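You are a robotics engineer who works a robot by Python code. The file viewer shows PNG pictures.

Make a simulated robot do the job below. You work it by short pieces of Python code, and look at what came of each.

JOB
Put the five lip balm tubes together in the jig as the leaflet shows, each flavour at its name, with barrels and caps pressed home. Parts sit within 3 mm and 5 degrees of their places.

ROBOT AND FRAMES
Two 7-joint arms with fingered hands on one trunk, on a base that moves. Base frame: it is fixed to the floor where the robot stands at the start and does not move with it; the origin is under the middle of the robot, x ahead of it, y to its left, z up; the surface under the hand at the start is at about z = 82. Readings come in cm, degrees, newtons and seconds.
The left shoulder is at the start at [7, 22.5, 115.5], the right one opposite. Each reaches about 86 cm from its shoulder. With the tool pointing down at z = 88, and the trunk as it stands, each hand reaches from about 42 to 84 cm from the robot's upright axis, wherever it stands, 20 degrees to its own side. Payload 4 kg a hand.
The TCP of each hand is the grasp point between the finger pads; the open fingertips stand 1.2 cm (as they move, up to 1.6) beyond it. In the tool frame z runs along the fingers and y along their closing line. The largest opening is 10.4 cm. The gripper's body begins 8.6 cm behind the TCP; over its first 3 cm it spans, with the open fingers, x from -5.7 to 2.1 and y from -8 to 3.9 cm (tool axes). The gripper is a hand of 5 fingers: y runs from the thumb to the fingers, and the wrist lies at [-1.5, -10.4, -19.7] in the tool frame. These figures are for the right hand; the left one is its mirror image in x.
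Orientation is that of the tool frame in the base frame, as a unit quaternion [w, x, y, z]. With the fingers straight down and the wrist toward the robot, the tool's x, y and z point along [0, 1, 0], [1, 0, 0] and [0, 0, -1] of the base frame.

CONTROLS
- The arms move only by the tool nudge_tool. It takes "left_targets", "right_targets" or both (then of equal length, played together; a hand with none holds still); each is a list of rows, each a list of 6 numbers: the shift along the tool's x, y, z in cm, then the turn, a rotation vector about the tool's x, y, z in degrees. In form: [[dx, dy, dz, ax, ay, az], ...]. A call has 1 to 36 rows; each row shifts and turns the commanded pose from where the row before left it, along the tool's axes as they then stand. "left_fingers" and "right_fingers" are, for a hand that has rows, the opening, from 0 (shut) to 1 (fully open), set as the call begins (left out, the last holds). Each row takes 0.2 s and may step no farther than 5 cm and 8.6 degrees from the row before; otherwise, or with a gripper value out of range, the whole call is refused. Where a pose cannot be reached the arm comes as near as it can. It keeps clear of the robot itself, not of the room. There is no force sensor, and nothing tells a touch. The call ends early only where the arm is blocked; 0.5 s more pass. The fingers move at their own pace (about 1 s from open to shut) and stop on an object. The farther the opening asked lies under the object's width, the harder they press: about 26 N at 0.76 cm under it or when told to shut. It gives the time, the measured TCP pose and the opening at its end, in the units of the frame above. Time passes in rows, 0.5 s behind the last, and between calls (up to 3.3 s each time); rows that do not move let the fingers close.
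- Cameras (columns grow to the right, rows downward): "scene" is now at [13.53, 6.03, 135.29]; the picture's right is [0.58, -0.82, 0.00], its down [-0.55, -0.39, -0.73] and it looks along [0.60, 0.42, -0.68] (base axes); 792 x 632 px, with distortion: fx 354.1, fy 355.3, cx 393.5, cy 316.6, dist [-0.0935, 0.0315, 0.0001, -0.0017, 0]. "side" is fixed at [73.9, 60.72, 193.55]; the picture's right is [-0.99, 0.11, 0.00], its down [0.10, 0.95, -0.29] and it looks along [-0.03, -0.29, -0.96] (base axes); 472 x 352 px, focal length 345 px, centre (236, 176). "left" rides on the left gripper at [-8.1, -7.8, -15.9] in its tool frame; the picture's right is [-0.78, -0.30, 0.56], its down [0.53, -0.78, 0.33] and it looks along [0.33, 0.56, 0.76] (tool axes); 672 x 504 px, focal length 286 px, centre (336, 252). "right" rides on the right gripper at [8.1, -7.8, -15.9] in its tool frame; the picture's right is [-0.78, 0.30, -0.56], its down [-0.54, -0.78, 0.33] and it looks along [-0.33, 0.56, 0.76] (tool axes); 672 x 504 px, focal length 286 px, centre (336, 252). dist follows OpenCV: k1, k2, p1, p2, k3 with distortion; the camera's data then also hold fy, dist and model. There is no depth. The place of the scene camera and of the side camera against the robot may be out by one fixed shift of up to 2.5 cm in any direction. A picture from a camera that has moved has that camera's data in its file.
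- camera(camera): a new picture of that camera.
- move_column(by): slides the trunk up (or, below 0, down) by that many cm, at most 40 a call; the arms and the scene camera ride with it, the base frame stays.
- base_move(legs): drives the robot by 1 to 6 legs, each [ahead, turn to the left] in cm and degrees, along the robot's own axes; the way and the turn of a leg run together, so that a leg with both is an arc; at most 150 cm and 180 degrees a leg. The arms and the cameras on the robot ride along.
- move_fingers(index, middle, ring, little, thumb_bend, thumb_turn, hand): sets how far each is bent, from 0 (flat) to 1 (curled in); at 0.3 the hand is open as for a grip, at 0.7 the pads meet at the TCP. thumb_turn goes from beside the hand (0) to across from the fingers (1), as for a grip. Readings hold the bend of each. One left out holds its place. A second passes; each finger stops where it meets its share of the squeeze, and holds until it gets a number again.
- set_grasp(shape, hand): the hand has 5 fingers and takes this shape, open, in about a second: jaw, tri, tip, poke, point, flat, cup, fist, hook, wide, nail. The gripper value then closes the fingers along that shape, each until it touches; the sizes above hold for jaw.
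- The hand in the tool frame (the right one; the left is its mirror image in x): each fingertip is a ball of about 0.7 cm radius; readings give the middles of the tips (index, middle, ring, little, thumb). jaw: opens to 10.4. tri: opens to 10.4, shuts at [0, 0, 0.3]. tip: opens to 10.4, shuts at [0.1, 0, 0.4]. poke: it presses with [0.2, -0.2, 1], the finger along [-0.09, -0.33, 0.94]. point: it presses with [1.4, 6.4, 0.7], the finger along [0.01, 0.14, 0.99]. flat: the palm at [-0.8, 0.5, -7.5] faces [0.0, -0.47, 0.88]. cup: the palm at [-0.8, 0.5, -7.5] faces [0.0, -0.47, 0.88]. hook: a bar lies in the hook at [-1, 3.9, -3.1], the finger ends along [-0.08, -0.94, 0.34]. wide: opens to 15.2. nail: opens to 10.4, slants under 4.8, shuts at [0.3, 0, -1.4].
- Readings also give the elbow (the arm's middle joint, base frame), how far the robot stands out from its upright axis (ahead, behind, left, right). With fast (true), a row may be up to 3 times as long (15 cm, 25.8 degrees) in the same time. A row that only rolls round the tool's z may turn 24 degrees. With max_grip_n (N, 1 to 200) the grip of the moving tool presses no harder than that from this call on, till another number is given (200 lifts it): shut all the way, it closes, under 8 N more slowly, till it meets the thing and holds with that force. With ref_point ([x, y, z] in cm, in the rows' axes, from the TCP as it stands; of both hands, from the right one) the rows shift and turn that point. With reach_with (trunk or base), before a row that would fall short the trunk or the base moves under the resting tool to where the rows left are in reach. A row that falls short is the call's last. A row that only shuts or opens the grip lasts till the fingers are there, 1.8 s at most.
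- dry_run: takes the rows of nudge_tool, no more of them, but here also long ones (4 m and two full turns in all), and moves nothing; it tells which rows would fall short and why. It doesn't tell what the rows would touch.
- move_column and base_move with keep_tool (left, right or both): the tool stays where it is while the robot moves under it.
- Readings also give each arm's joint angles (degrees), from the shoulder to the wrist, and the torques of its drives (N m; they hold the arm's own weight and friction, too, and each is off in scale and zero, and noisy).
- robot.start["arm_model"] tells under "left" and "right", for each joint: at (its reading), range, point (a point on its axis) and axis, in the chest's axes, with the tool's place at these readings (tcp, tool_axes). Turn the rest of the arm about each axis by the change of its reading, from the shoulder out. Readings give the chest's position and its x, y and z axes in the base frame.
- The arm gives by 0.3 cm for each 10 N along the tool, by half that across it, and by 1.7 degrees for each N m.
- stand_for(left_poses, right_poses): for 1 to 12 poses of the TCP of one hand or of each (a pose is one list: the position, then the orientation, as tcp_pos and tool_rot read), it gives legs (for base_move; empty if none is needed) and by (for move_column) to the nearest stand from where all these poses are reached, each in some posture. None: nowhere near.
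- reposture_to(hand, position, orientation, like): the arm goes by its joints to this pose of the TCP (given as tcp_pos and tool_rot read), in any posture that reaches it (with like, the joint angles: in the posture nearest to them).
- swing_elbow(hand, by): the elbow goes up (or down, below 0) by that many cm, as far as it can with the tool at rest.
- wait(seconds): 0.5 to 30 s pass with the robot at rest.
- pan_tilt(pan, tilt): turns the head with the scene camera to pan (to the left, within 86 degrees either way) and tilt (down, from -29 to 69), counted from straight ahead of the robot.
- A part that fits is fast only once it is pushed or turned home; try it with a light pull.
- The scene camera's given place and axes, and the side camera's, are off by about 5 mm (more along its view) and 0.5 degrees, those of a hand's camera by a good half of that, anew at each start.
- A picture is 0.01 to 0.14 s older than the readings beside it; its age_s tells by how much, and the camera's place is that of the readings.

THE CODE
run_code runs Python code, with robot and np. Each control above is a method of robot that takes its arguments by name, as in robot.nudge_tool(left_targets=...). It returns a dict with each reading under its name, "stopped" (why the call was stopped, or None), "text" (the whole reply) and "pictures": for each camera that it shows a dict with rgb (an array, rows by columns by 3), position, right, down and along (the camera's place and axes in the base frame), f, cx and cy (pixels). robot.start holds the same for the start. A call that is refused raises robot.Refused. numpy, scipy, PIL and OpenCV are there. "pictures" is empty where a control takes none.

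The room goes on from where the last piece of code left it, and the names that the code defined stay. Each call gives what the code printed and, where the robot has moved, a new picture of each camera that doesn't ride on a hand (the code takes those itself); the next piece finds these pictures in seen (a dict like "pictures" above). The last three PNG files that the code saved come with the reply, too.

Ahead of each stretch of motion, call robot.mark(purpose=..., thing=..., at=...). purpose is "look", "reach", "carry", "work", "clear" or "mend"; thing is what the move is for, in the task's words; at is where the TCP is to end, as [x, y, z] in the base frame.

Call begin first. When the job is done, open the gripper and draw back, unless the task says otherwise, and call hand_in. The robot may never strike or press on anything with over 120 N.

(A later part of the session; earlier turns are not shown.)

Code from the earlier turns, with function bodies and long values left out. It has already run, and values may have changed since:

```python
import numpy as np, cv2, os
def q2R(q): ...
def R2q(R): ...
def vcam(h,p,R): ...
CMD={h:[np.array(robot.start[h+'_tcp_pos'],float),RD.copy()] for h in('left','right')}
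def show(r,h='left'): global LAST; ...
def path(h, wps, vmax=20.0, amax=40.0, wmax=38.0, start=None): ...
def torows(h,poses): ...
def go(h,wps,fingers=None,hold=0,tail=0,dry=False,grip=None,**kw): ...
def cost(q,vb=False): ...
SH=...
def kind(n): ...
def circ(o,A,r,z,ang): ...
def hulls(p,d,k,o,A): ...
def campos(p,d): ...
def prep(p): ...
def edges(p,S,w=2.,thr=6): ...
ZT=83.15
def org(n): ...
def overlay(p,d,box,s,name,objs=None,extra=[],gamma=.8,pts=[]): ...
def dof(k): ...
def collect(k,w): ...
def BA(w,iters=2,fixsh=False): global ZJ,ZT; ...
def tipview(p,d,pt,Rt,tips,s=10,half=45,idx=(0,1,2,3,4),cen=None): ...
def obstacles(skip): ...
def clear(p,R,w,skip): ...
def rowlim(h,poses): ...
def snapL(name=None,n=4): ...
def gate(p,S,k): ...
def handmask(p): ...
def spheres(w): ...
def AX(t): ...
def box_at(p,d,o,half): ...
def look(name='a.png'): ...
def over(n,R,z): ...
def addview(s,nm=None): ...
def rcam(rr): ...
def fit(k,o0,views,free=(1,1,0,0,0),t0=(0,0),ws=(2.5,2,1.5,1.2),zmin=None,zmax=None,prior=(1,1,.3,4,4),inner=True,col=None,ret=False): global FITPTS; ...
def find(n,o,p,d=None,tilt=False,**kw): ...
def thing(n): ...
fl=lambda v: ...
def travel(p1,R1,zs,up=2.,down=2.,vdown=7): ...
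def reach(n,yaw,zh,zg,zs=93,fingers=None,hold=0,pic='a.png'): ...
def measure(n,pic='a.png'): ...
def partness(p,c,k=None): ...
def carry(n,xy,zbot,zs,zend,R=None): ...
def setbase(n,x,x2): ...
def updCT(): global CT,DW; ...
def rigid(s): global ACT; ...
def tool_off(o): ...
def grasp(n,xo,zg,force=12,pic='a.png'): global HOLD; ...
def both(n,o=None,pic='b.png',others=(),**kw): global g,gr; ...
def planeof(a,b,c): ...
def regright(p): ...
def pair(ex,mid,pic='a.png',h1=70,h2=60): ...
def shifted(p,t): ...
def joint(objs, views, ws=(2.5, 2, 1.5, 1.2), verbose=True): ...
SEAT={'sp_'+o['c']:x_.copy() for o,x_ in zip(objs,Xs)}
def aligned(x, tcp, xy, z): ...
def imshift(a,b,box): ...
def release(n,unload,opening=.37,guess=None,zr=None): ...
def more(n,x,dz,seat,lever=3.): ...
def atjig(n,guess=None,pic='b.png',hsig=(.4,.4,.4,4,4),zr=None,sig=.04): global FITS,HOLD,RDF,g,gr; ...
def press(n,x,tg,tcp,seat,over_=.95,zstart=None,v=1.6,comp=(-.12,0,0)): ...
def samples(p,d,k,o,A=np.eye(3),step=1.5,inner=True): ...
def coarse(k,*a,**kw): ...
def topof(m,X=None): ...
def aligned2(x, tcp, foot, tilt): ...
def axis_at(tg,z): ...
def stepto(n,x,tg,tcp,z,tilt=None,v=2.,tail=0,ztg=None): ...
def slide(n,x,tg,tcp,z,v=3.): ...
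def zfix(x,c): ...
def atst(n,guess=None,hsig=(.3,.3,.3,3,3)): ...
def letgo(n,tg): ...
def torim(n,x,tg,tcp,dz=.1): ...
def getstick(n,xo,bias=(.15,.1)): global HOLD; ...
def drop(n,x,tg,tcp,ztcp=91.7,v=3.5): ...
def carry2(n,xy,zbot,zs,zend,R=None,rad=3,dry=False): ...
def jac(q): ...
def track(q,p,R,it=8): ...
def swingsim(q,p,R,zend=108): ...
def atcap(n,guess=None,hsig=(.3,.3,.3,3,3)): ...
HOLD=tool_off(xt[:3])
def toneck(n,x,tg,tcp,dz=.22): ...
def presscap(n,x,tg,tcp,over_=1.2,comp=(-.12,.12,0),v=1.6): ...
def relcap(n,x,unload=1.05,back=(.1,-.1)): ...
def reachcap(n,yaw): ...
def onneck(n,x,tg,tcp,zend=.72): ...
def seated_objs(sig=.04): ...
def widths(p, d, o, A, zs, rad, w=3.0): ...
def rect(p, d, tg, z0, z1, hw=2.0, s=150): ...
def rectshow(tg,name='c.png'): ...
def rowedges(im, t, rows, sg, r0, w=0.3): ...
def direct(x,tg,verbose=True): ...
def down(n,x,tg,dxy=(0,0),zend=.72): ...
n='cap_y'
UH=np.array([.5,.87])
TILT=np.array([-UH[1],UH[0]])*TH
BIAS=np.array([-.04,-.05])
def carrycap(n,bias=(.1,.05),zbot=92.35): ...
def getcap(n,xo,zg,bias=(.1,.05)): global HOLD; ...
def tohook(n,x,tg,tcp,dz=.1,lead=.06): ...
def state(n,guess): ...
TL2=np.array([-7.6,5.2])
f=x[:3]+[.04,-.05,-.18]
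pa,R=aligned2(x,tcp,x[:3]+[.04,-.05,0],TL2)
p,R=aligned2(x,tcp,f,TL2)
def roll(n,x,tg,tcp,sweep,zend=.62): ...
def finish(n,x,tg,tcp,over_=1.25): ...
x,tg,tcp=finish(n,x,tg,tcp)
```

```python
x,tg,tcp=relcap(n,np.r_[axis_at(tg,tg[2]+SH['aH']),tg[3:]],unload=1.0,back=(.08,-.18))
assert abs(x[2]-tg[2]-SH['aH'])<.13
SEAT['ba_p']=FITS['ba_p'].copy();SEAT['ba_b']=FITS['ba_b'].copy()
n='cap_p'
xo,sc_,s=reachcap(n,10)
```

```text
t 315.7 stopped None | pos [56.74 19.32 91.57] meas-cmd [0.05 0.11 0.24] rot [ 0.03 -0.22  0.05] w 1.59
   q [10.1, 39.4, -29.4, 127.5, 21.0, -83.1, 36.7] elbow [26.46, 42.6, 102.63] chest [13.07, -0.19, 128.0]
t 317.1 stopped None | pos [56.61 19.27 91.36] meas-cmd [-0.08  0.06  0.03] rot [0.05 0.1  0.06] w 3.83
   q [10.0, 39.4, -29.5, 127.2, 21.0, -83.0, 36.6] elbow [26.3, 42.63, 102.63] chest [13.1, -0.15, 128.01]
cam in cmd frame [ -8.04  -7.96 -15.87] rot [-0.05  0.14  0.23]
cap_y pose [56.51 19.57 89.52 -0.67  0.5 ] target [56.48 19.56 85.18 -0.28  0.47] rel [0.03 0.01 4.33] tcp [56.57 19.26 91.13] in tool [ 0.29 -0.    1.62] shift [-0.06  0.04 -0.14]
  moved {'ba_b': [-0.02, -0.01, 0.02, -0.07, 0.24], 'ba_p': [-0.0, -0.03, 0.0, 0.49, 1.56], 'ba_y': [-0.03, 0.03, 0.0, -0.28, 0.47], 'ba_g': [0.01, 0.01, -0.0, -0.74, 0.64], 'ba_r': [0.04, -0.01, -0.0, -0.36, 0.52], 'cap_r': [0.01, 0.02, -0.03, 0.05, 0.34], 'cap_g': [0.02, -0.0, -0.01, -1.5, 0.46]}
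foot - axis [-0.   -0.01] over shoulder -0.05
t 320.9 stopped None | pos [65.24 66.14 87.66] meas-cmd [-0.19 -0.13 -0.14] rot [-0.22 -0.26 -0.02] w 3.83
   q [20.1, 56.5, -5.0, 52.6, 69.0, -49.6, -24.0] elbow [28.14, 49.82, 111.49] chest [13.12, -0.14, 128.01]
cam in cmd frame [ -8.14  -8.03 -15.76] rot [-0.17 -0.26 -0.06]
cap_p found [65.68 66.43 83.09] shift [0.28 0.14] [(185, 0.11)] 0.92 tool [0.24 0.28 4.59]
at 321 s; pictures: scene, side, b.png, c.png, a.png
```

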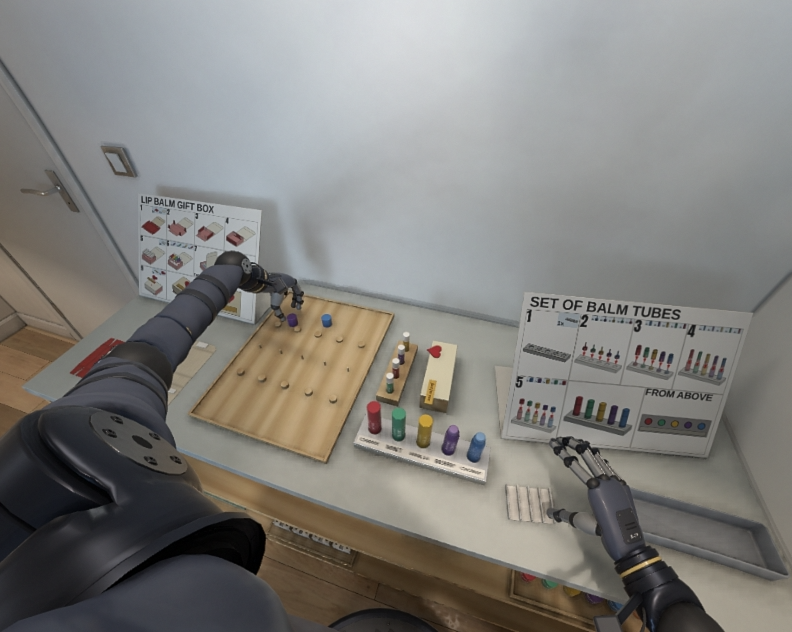

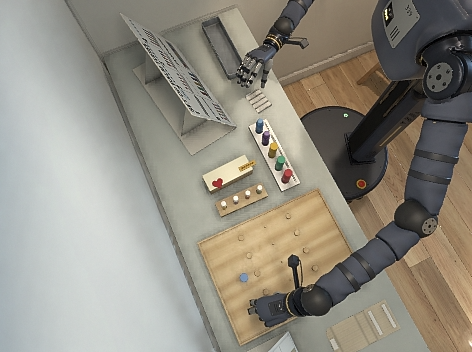

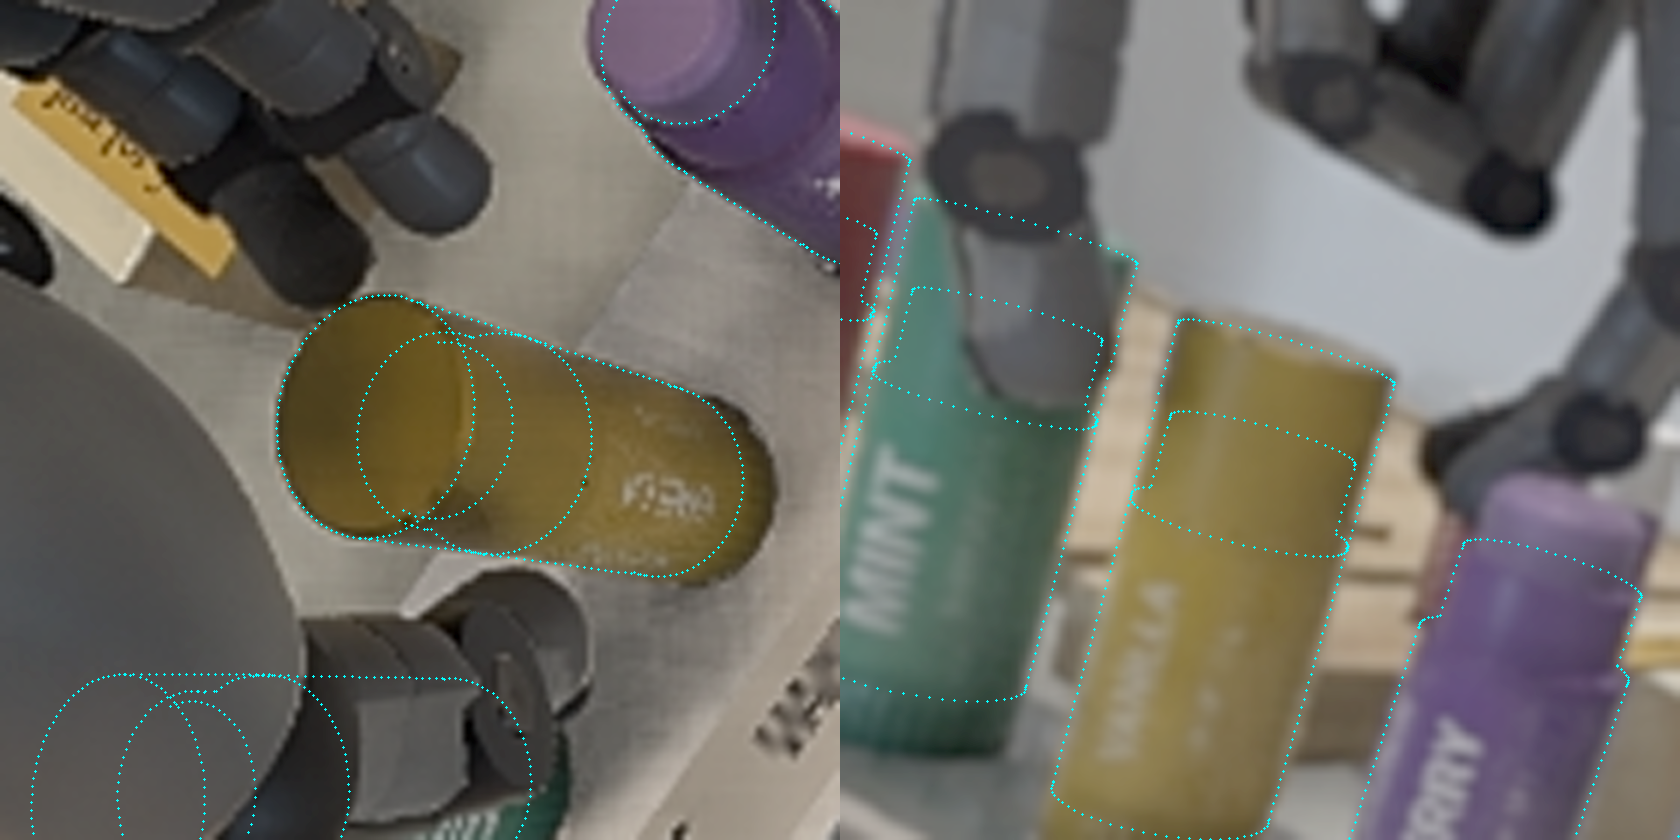

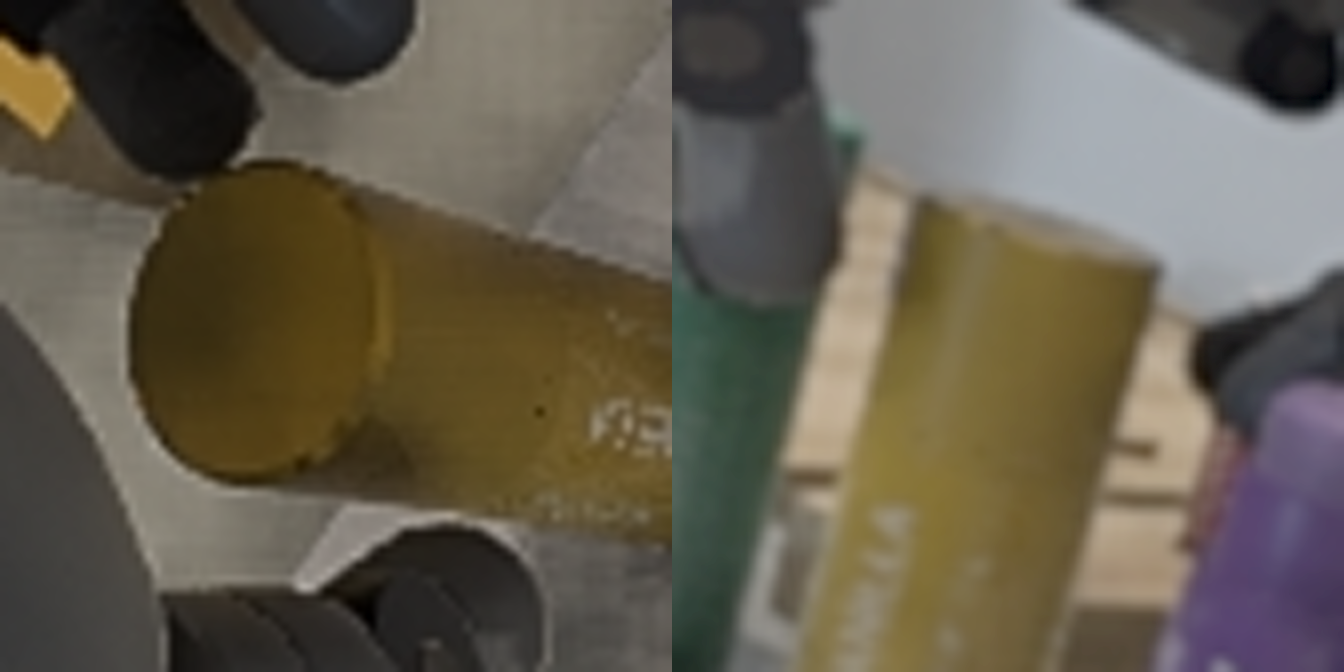

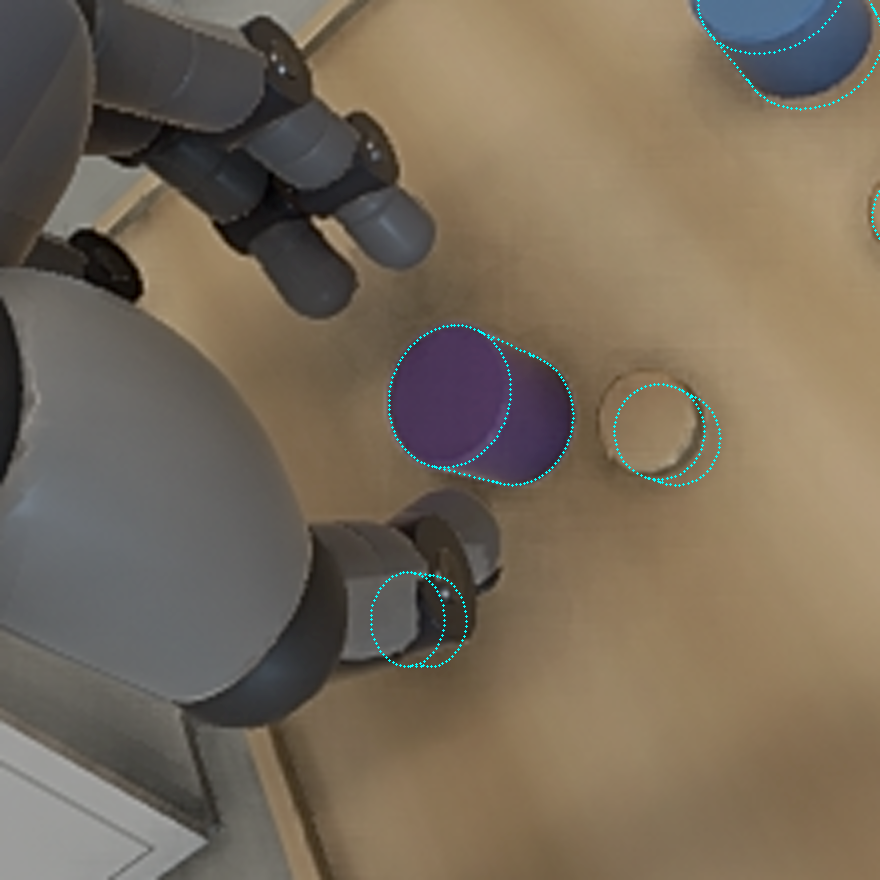

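```python
def getcap(n,xo,zg,bias=(0,.05)):
    global HOLD
    xt,sc_,w=grasp(n,xo,zg,force=9)
    assert 1.4<w<2.6 and np.abs(xt[3:]).max()<4.5,(w,xt)
    HOLD=tool_off(xt[:3])
    carrycap(n,bias,zbot=92.25)
    s=look();g_=rigid(s);o=ACT[0]+ACT[1]@HOLD
    x,tg,tcp=atcap(n,np.r_[o,TILT],hsig=(.3,.3,.3,1,1));return atcap(n,np.r_[x[:3],TILT],hsig=(.3,.3,.3,1,1))
x,tg,tcp=getcap(n,xo,ZT+2.1)
```

```text
t 322.4 stopped None | pos [65.71 66.56 85.23] meas-cmd [-0.01  0.04  0.04] rot [-0.22 -0.26 -0.02] w 3.83
   q [24.1, 53.4, -6.0, 45.3, 69.2, -47.7, -29.9] elbow [29.71, 48.81, 110.83] chest [13.12, -0.15, 128.01]
t 323.7 stopped None | pos [65.68 66.6  85.27] meas-cmd [-0.04  0.08  0.08] rot [-0.22 -0.26 -0.02] w 1.75
   q [24.1, 53.4, -6.0, 45.3, 69.2, -47.7, -29.9] elbow [29.83, 48.76, 110.57] chest [13.1, -0.14, 128.01]
cam in cmd frame [ -7.94  -8.11 -15.8 ] rot [-0.13 -0.26  0.  ]
cap_p held [-0.18 -0.24  2.01] tilt [0.77 1.72] [(183, 0.11)] 0.68 tips [[-0.95, 1.42, 0.41], [0.81, 1.35, 0.39], [0.12, -2.02, 0.31]]
t 328.0 stopped None | pos [58.81 15.33 94.12] meas-cmd [ 0.08  0.26 -0.07] rot [-0.23  0.05  0.03] w 1.7
   q [17.0, 36.6, -30.3, 124.8, 29.4, -82.9, 40.1] elbow [29.88, 41.12, 102.68] chest [13.1, -0.15, 128.01]
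cam in cmd frame [ -7.74  -7.99 -15.94] rot [-0.19  0.08  0.14]
cam in cmd frame [ -7.74  -7.99 -15.94] rot [-0.19  0.08  0.14]
cap_p pose [58.32 14.82 92.19 -6.02  5.47] target [58.08 14.69 85.25  0.84  1.37] rel [0.23 0.13 6.95] tcp [58.72 15.16 94.06] in tool [-0.1  -0.24  1.92] shift [ 0.03 -0.07 -0.09]
  moved {'ba_b': [-0.01, -0.01, 0.02, 0.02, 0.33], 'ba_p': [-0.01, -0.01, 0.01, 0.84, 1.37], 'ba_y': [0.0, -0.0, -0.0, -0.3, 0.41], 'ba_g': [0.01, -0.02, 0.0, -0.51, 0.25], 'ba_r': [0.03, 0.0, -0.0, -0.38, 0.92], 'cap_r': [0.01, 0.03, -0.03, -0.56, 0.74], 'cap_g': [0.0, -0.02, -0.01, -3.6, 1.44], 'cap_y': [0.01, 0.02, -0.05, -2.06, 0.85]}
foot - axis [0.07 0.24] over shoulder 2.56
cam in cmd frame [ -7.74  -7.99 -15.94] rot [-0.19  0.08  0.14]
cap_p pose [58.32 14.82 92.19 -6.    5.53] target [58.09 14.69 85.24  0.84  1.33] rel [0.23 0.13 6.95] tcp [58.72 15.15 94.06] in tool [-0.1  -0.24  1.92] shift [ 0.03 -0.07 -0.09]
  moved {'ba_b': [-0.0, -0.01, 0.01, 0.02, 0.33], 'ba_p': [-0.01, -0.02, 0.01, 0.84, 1.33], 'ba_y': [0.0, -0.0, -0.0, -0.3, 0.4], 'ba_g': [0.01, -0.02, 0.0, -0.52, 0.3], 'ba_r': [0.03, 0.0, -0.0, -0.33, 0.86], 'cap_r': [0.01, 0.02, -0.03, -0.54, 0.73], 'cap_g': [0.01, -0.03, -0.01, -3.58, 1.38], 'cap_y': [0.01, 0.02, -0.06, -2.07, 0.85]}
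foot - axis [0.07 0.24] over shoulder 2.56
at 328 s; pictures: scene, side, a.png, b.png, c.png
```

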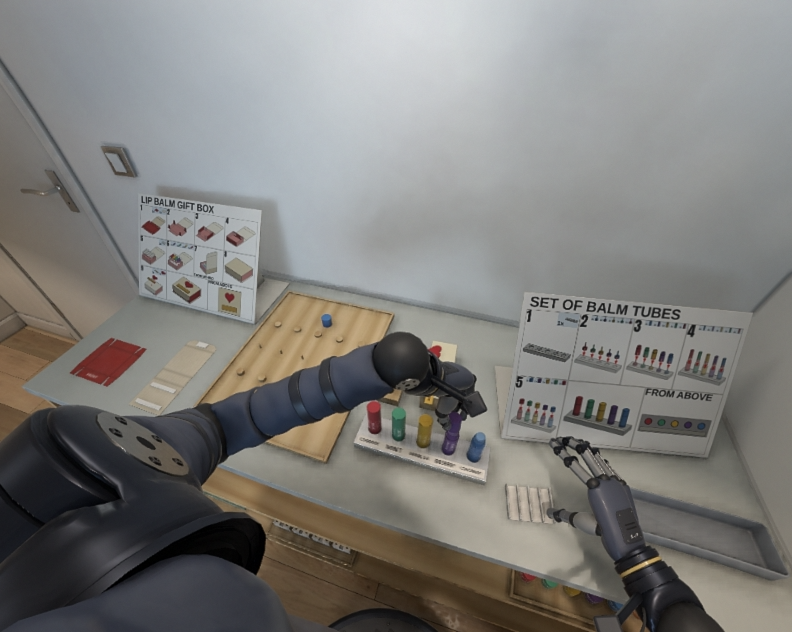

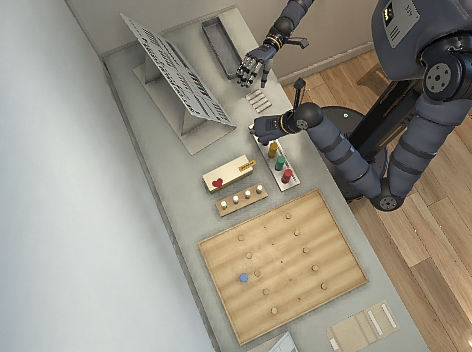

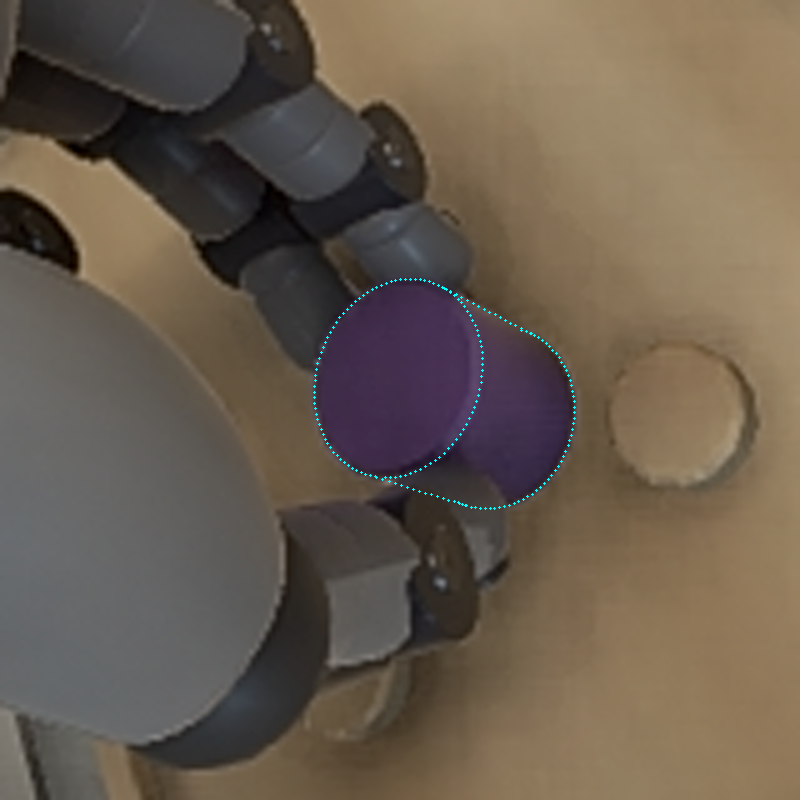

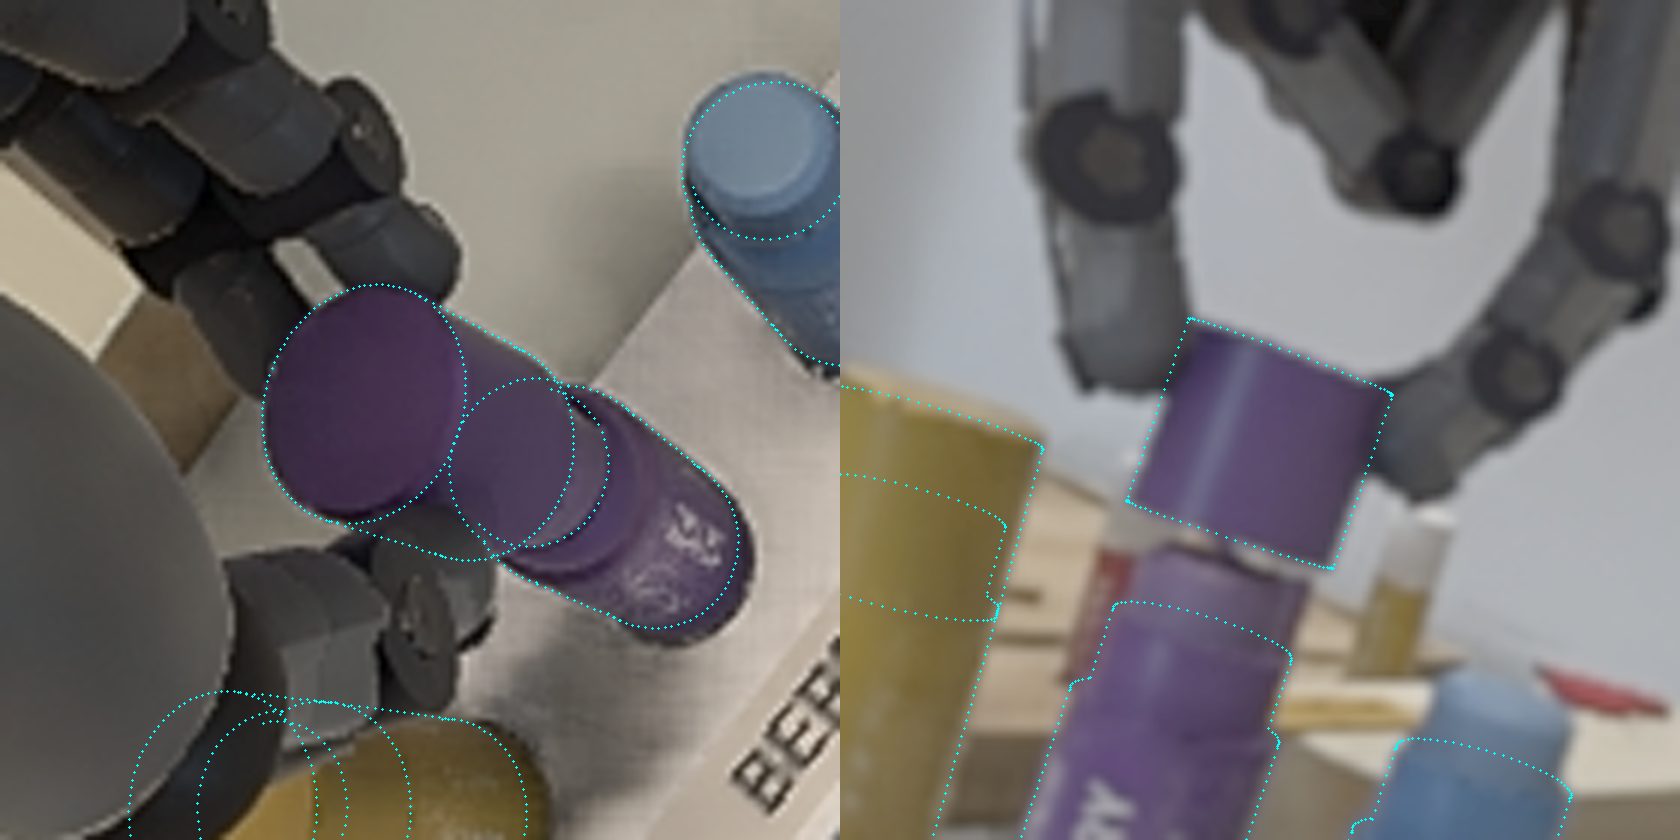

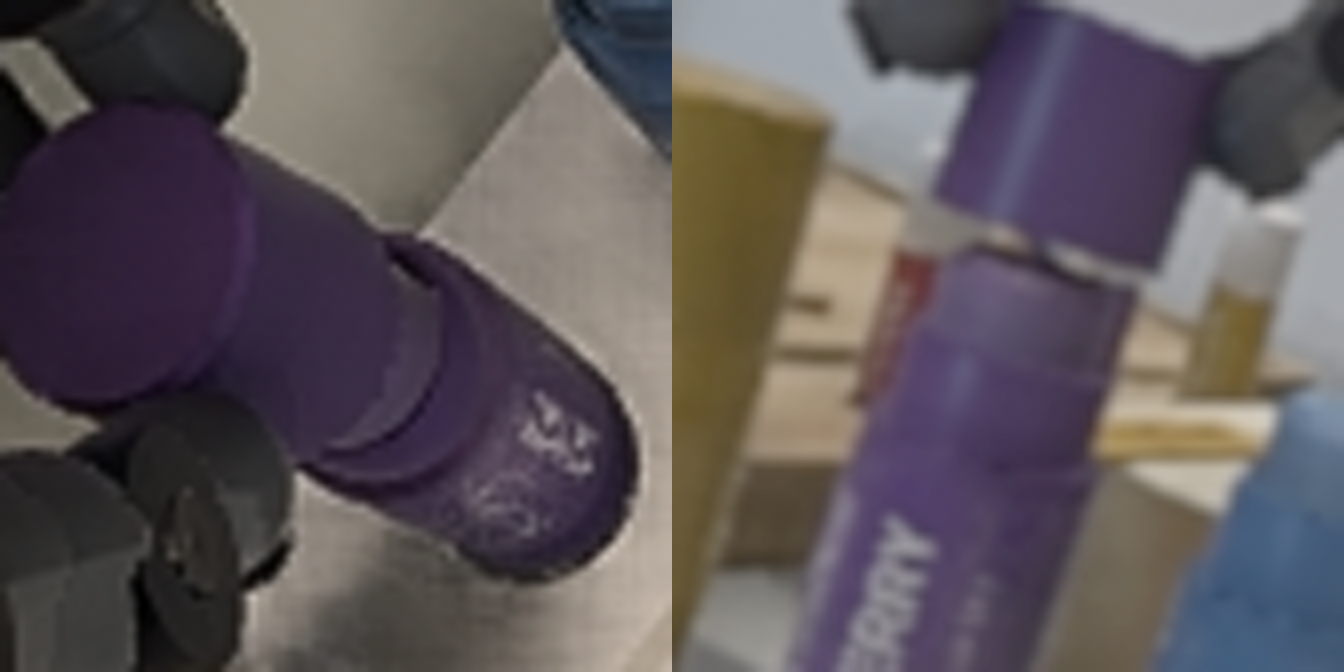

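```python
def near(n,x,tg,tcp,dz=.34,lead=.1):
    z=topof(0,tg)[2]+dz
    p1,_=aligned2(x,tcp,axis_at(tg,x[2]-.15)+np.r_[BIAS+.06*UH,0],x[3:]);f=axis_at(tg,z)+np.r_[BIAS+lead*UH,0];p,_=aligned2(x,tcp,f,x[3:])
    r=go('left',[(p1,None,.08,1.5),(p,None,0,2.)],amax=6,vmax=4);assert not r['stopped']
    return state(n,np.r_[f,x[3:]])
x,tg,tcp=near(n,x,tg,tcp)
```

```text
t 329.5 stopped None | pos [58.66 14.9  93.23] meas-cmd [0.01 0.01 0.05] rot [-0.23  0.05  0.03] w 1.78
   q [16.2, 36.2, -31.0, 124.2, 28.1, -81.7, 40.1] elbow [29.27, 40.88, 102.42] chest [13.11, -0.16, 128.01]
cam in cmd frame [ -7.91  -8.06 -16.08] rot [-0.28 -0.06  0.12]
cap_p pose [58.19 14.51 91.34 -6.19  5.69] target [58.08 14.68 85.24  0.83  1.39] rel [ 0.11 -0.17  6.1 ] tcp [58.61 14.84 93.19] in tool [-0.1  -0.26  1.91] shift [ 0.02 -0.1  -0.04]
  moved {'ba_b': [-0.01, -0.01, 0.01, -0.02, 0.36], 'ba_p': [-0.01, -0.02, 0.0, 0.83, 1.39], 'ba_y': [-0.0, -0.0, 0.0, -0.24, 0.47], 'ba_g': [0.01, -0.01, 0.0, -0.51, 0.3], 'ba_r': [0.04, 0.0, -0.0, -0.32, 0.65], 'cap_r': [0.01, 0.02, -0.03, -0.45, 0.53], 'cap_g': [0.02, 0.01, -0.02, -0.76, 0.64], 'cap_y': [0.01, 0.01, -0.06, -1.48, 0.39]}
foot - axis [-0.04 -0.09] over shoulder 1.71
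along -0.03 across 0.02 over rim 0.51 tube tilt [0.8 1.4] [0.5 1.6]
{'cap': [1.3, 1.313], 'neck': [1.103, 1.137], 'barrel': [1.295, 1.271], 'Lcap': [1.138, 1.298], 'Lbarrel': [1.279, 1.294]}
direct: side 0.004 0.042 hand view 0.005 -> offset [ 0. -0.] [0.06 0.03]
right is [ 0.48 -0.88 -0.02]
right is [ 0.87 -0.49 -0.03]
at 329 s; pictures: scene, side, b.png, c.png, a.png
```

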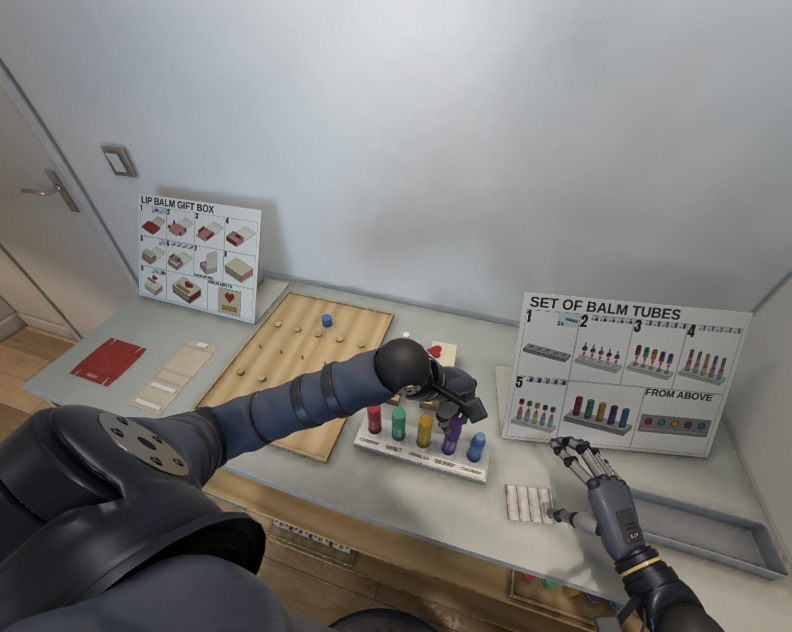

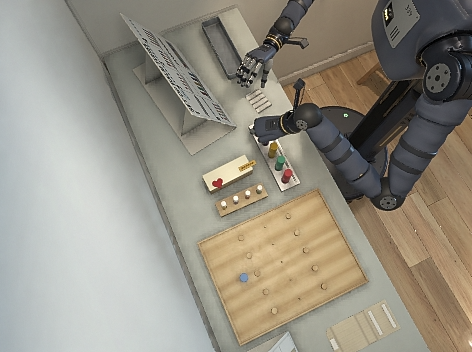

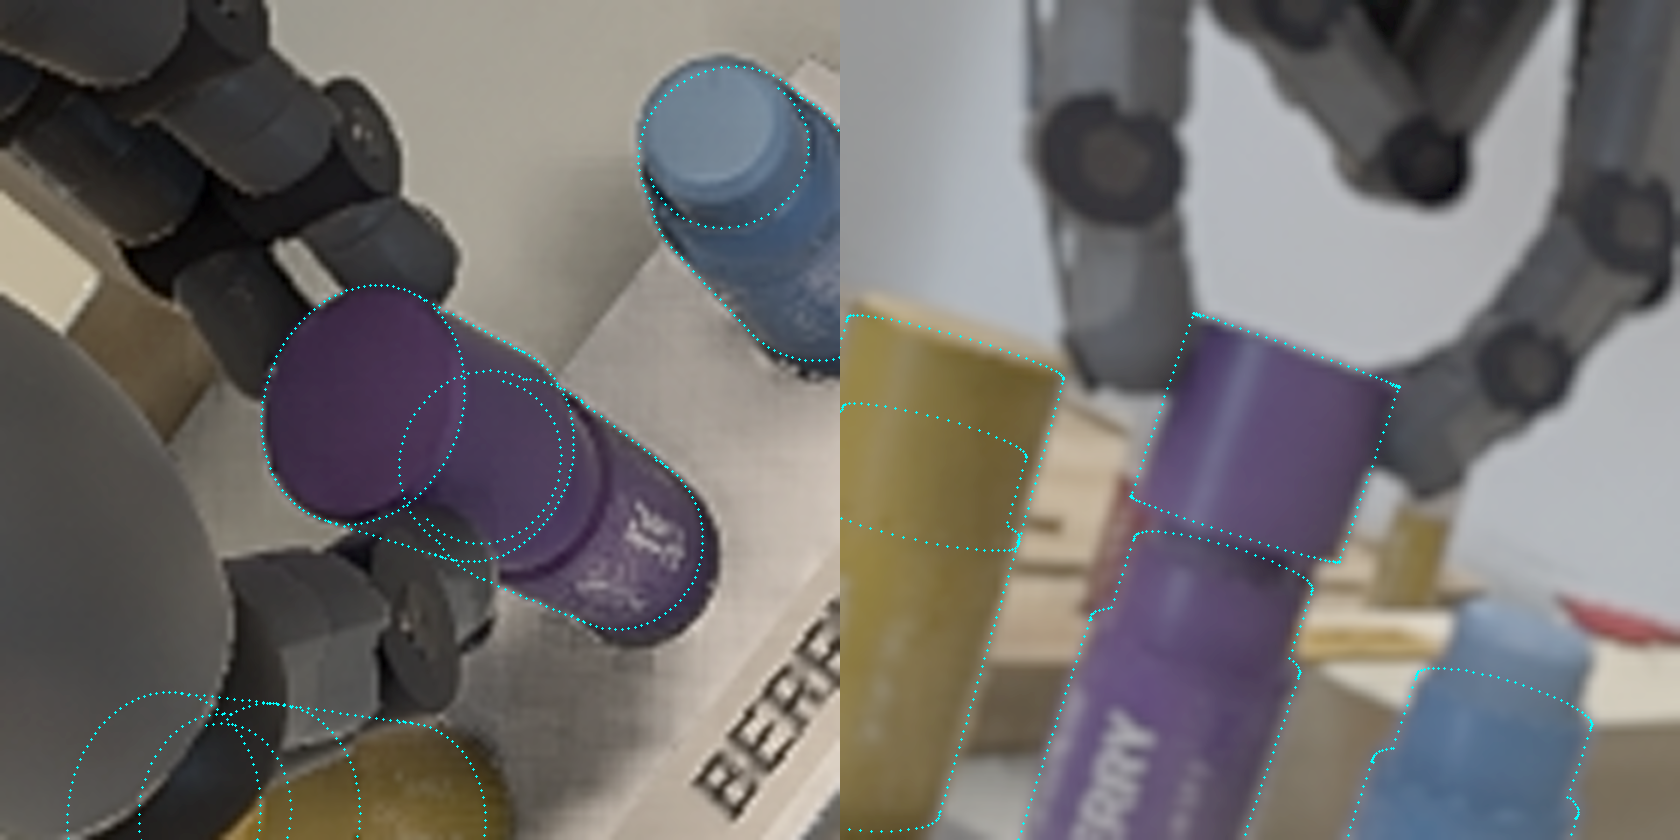

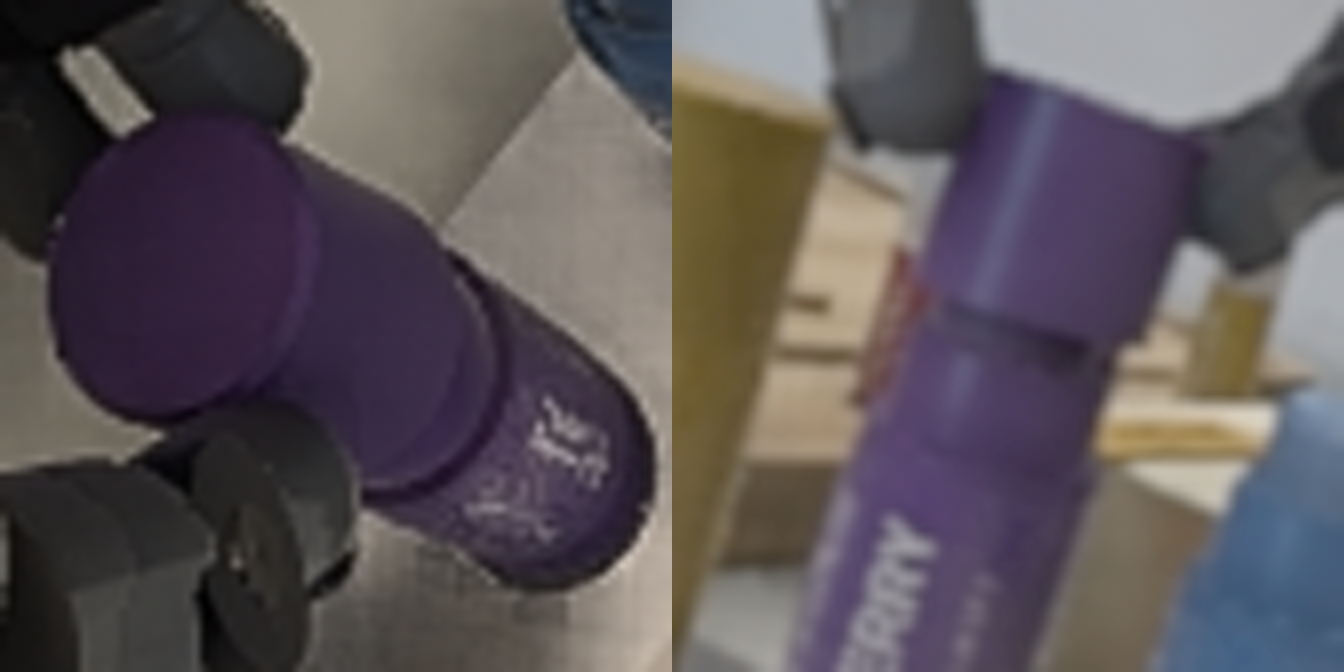

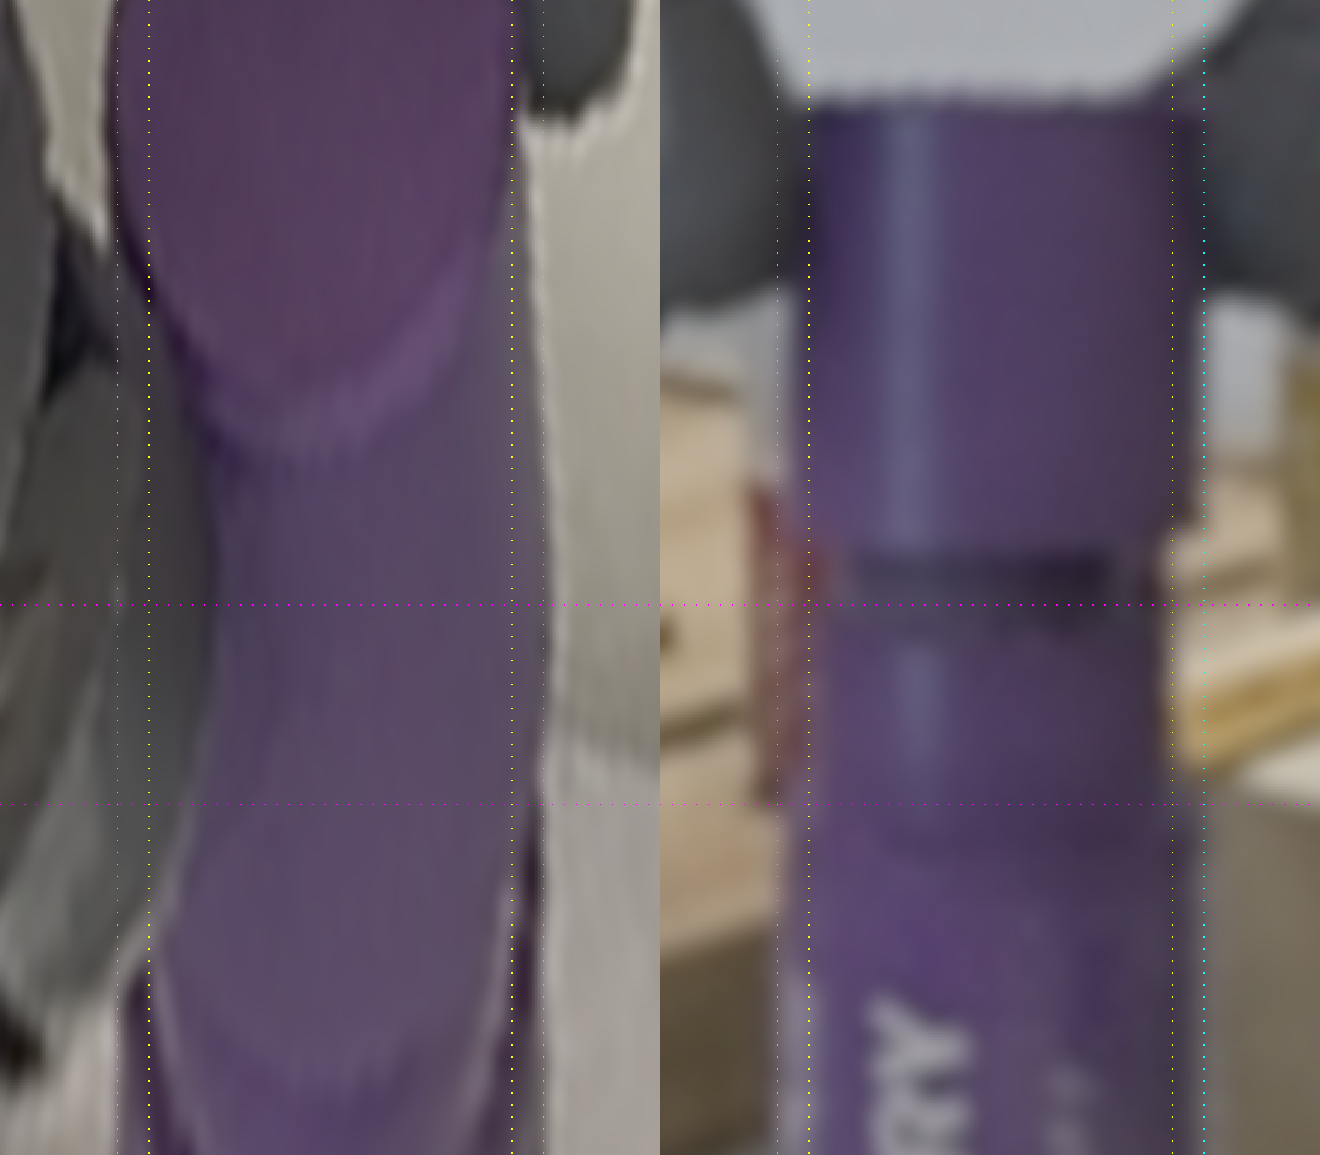

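```python
p0=CMD['left'][0].copy()
robot.mark(purpose='carry',thing=thing(n),at=fl(p0+np.r_[0,0,-1.6]))
r=go('left',[(p0+np.r_[.12*UH,-.05],None,.03,1),(p0+np.r_[.12*UH,-.37],None,0,1)],amax=6,vmax=2)
print(r['stopped'])
x,tg,tcp=state(n,np.r_[x[:3]+np.r_[.12*UH,-.37],x[3:]])
```

```text
t 330.5 stopped None | pos [58.62 15.14 92.9 ] meas-cmd [-0.09  0.15  0.09] rot [-0.24 -0.12 -0.12] w 1.81
   q [15.7, 36.3, -31.0, 123.7, 28.0, -80.8, 39.8] elbow [29.05, 41.05, 102.35] chest [13.11, -0.16, 128.01]
None
cam in cmd frame [ -7.94  -7.92 -15.88] rot [-0.24 -0.01  0.1 ]
cap_p pose [58.27 14.61 90.94 -6.12  4.81] target [58.08 14.68 85.24  0.81  1.44] rel [ 0.18 -0.07  5.7 ] tcp [58.68 14.95 92.75] in tool [-0.11 -0.26  1.87] shift [-0.02 -0.06  0.  ]
  moved {'ba_b': [-0.0, -0.0, 0.01, 0.03, 0.4], 'ba_p': [-0.01, -0.02, 0.0, 0.81, 1.44], 'ba_y': [0.01, -0.0, -0.0, -0.32, 0.33], 'ba_g': [0.01, -0.02, 0.0, -0.5, 0.27], 'ba_r': [0.04, -0.0, -0.0, -0.28, 0.61], 'cap_r': [0.01, 0.02, -0.03, -0.5, 0.66], 'cap_g': [0.01, -0.03, -0.01, -3.54, 1.45], 'cap_y': [0.01, 0.02, -0.05, -1.73, 0.72]}
foot - axis [0.04 0.01] over shoulder 1.31
along 0.1 across 0.04 over rim 0.11 tube tilt [0.8 1.4] [0.5 1.6]
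{'cap': [1.487, 1.317], 'neck': [1.117, 1.141], 'barrel': [1.283, 1.274], 'Lcap': [1.178, 1.241], 'Lbarrel': [1.259, 1.295]}
direct: side -0.089 0.043 hand view -0.053 -> offset [-0.1   0.01] [0.12 0.12]
right is [ 0.47 -0.88 -0.02]
right is [ 0.87 -0.49 -0.03]
at 330 s; pictures: scene, side, b.png, c.png, a.png
```

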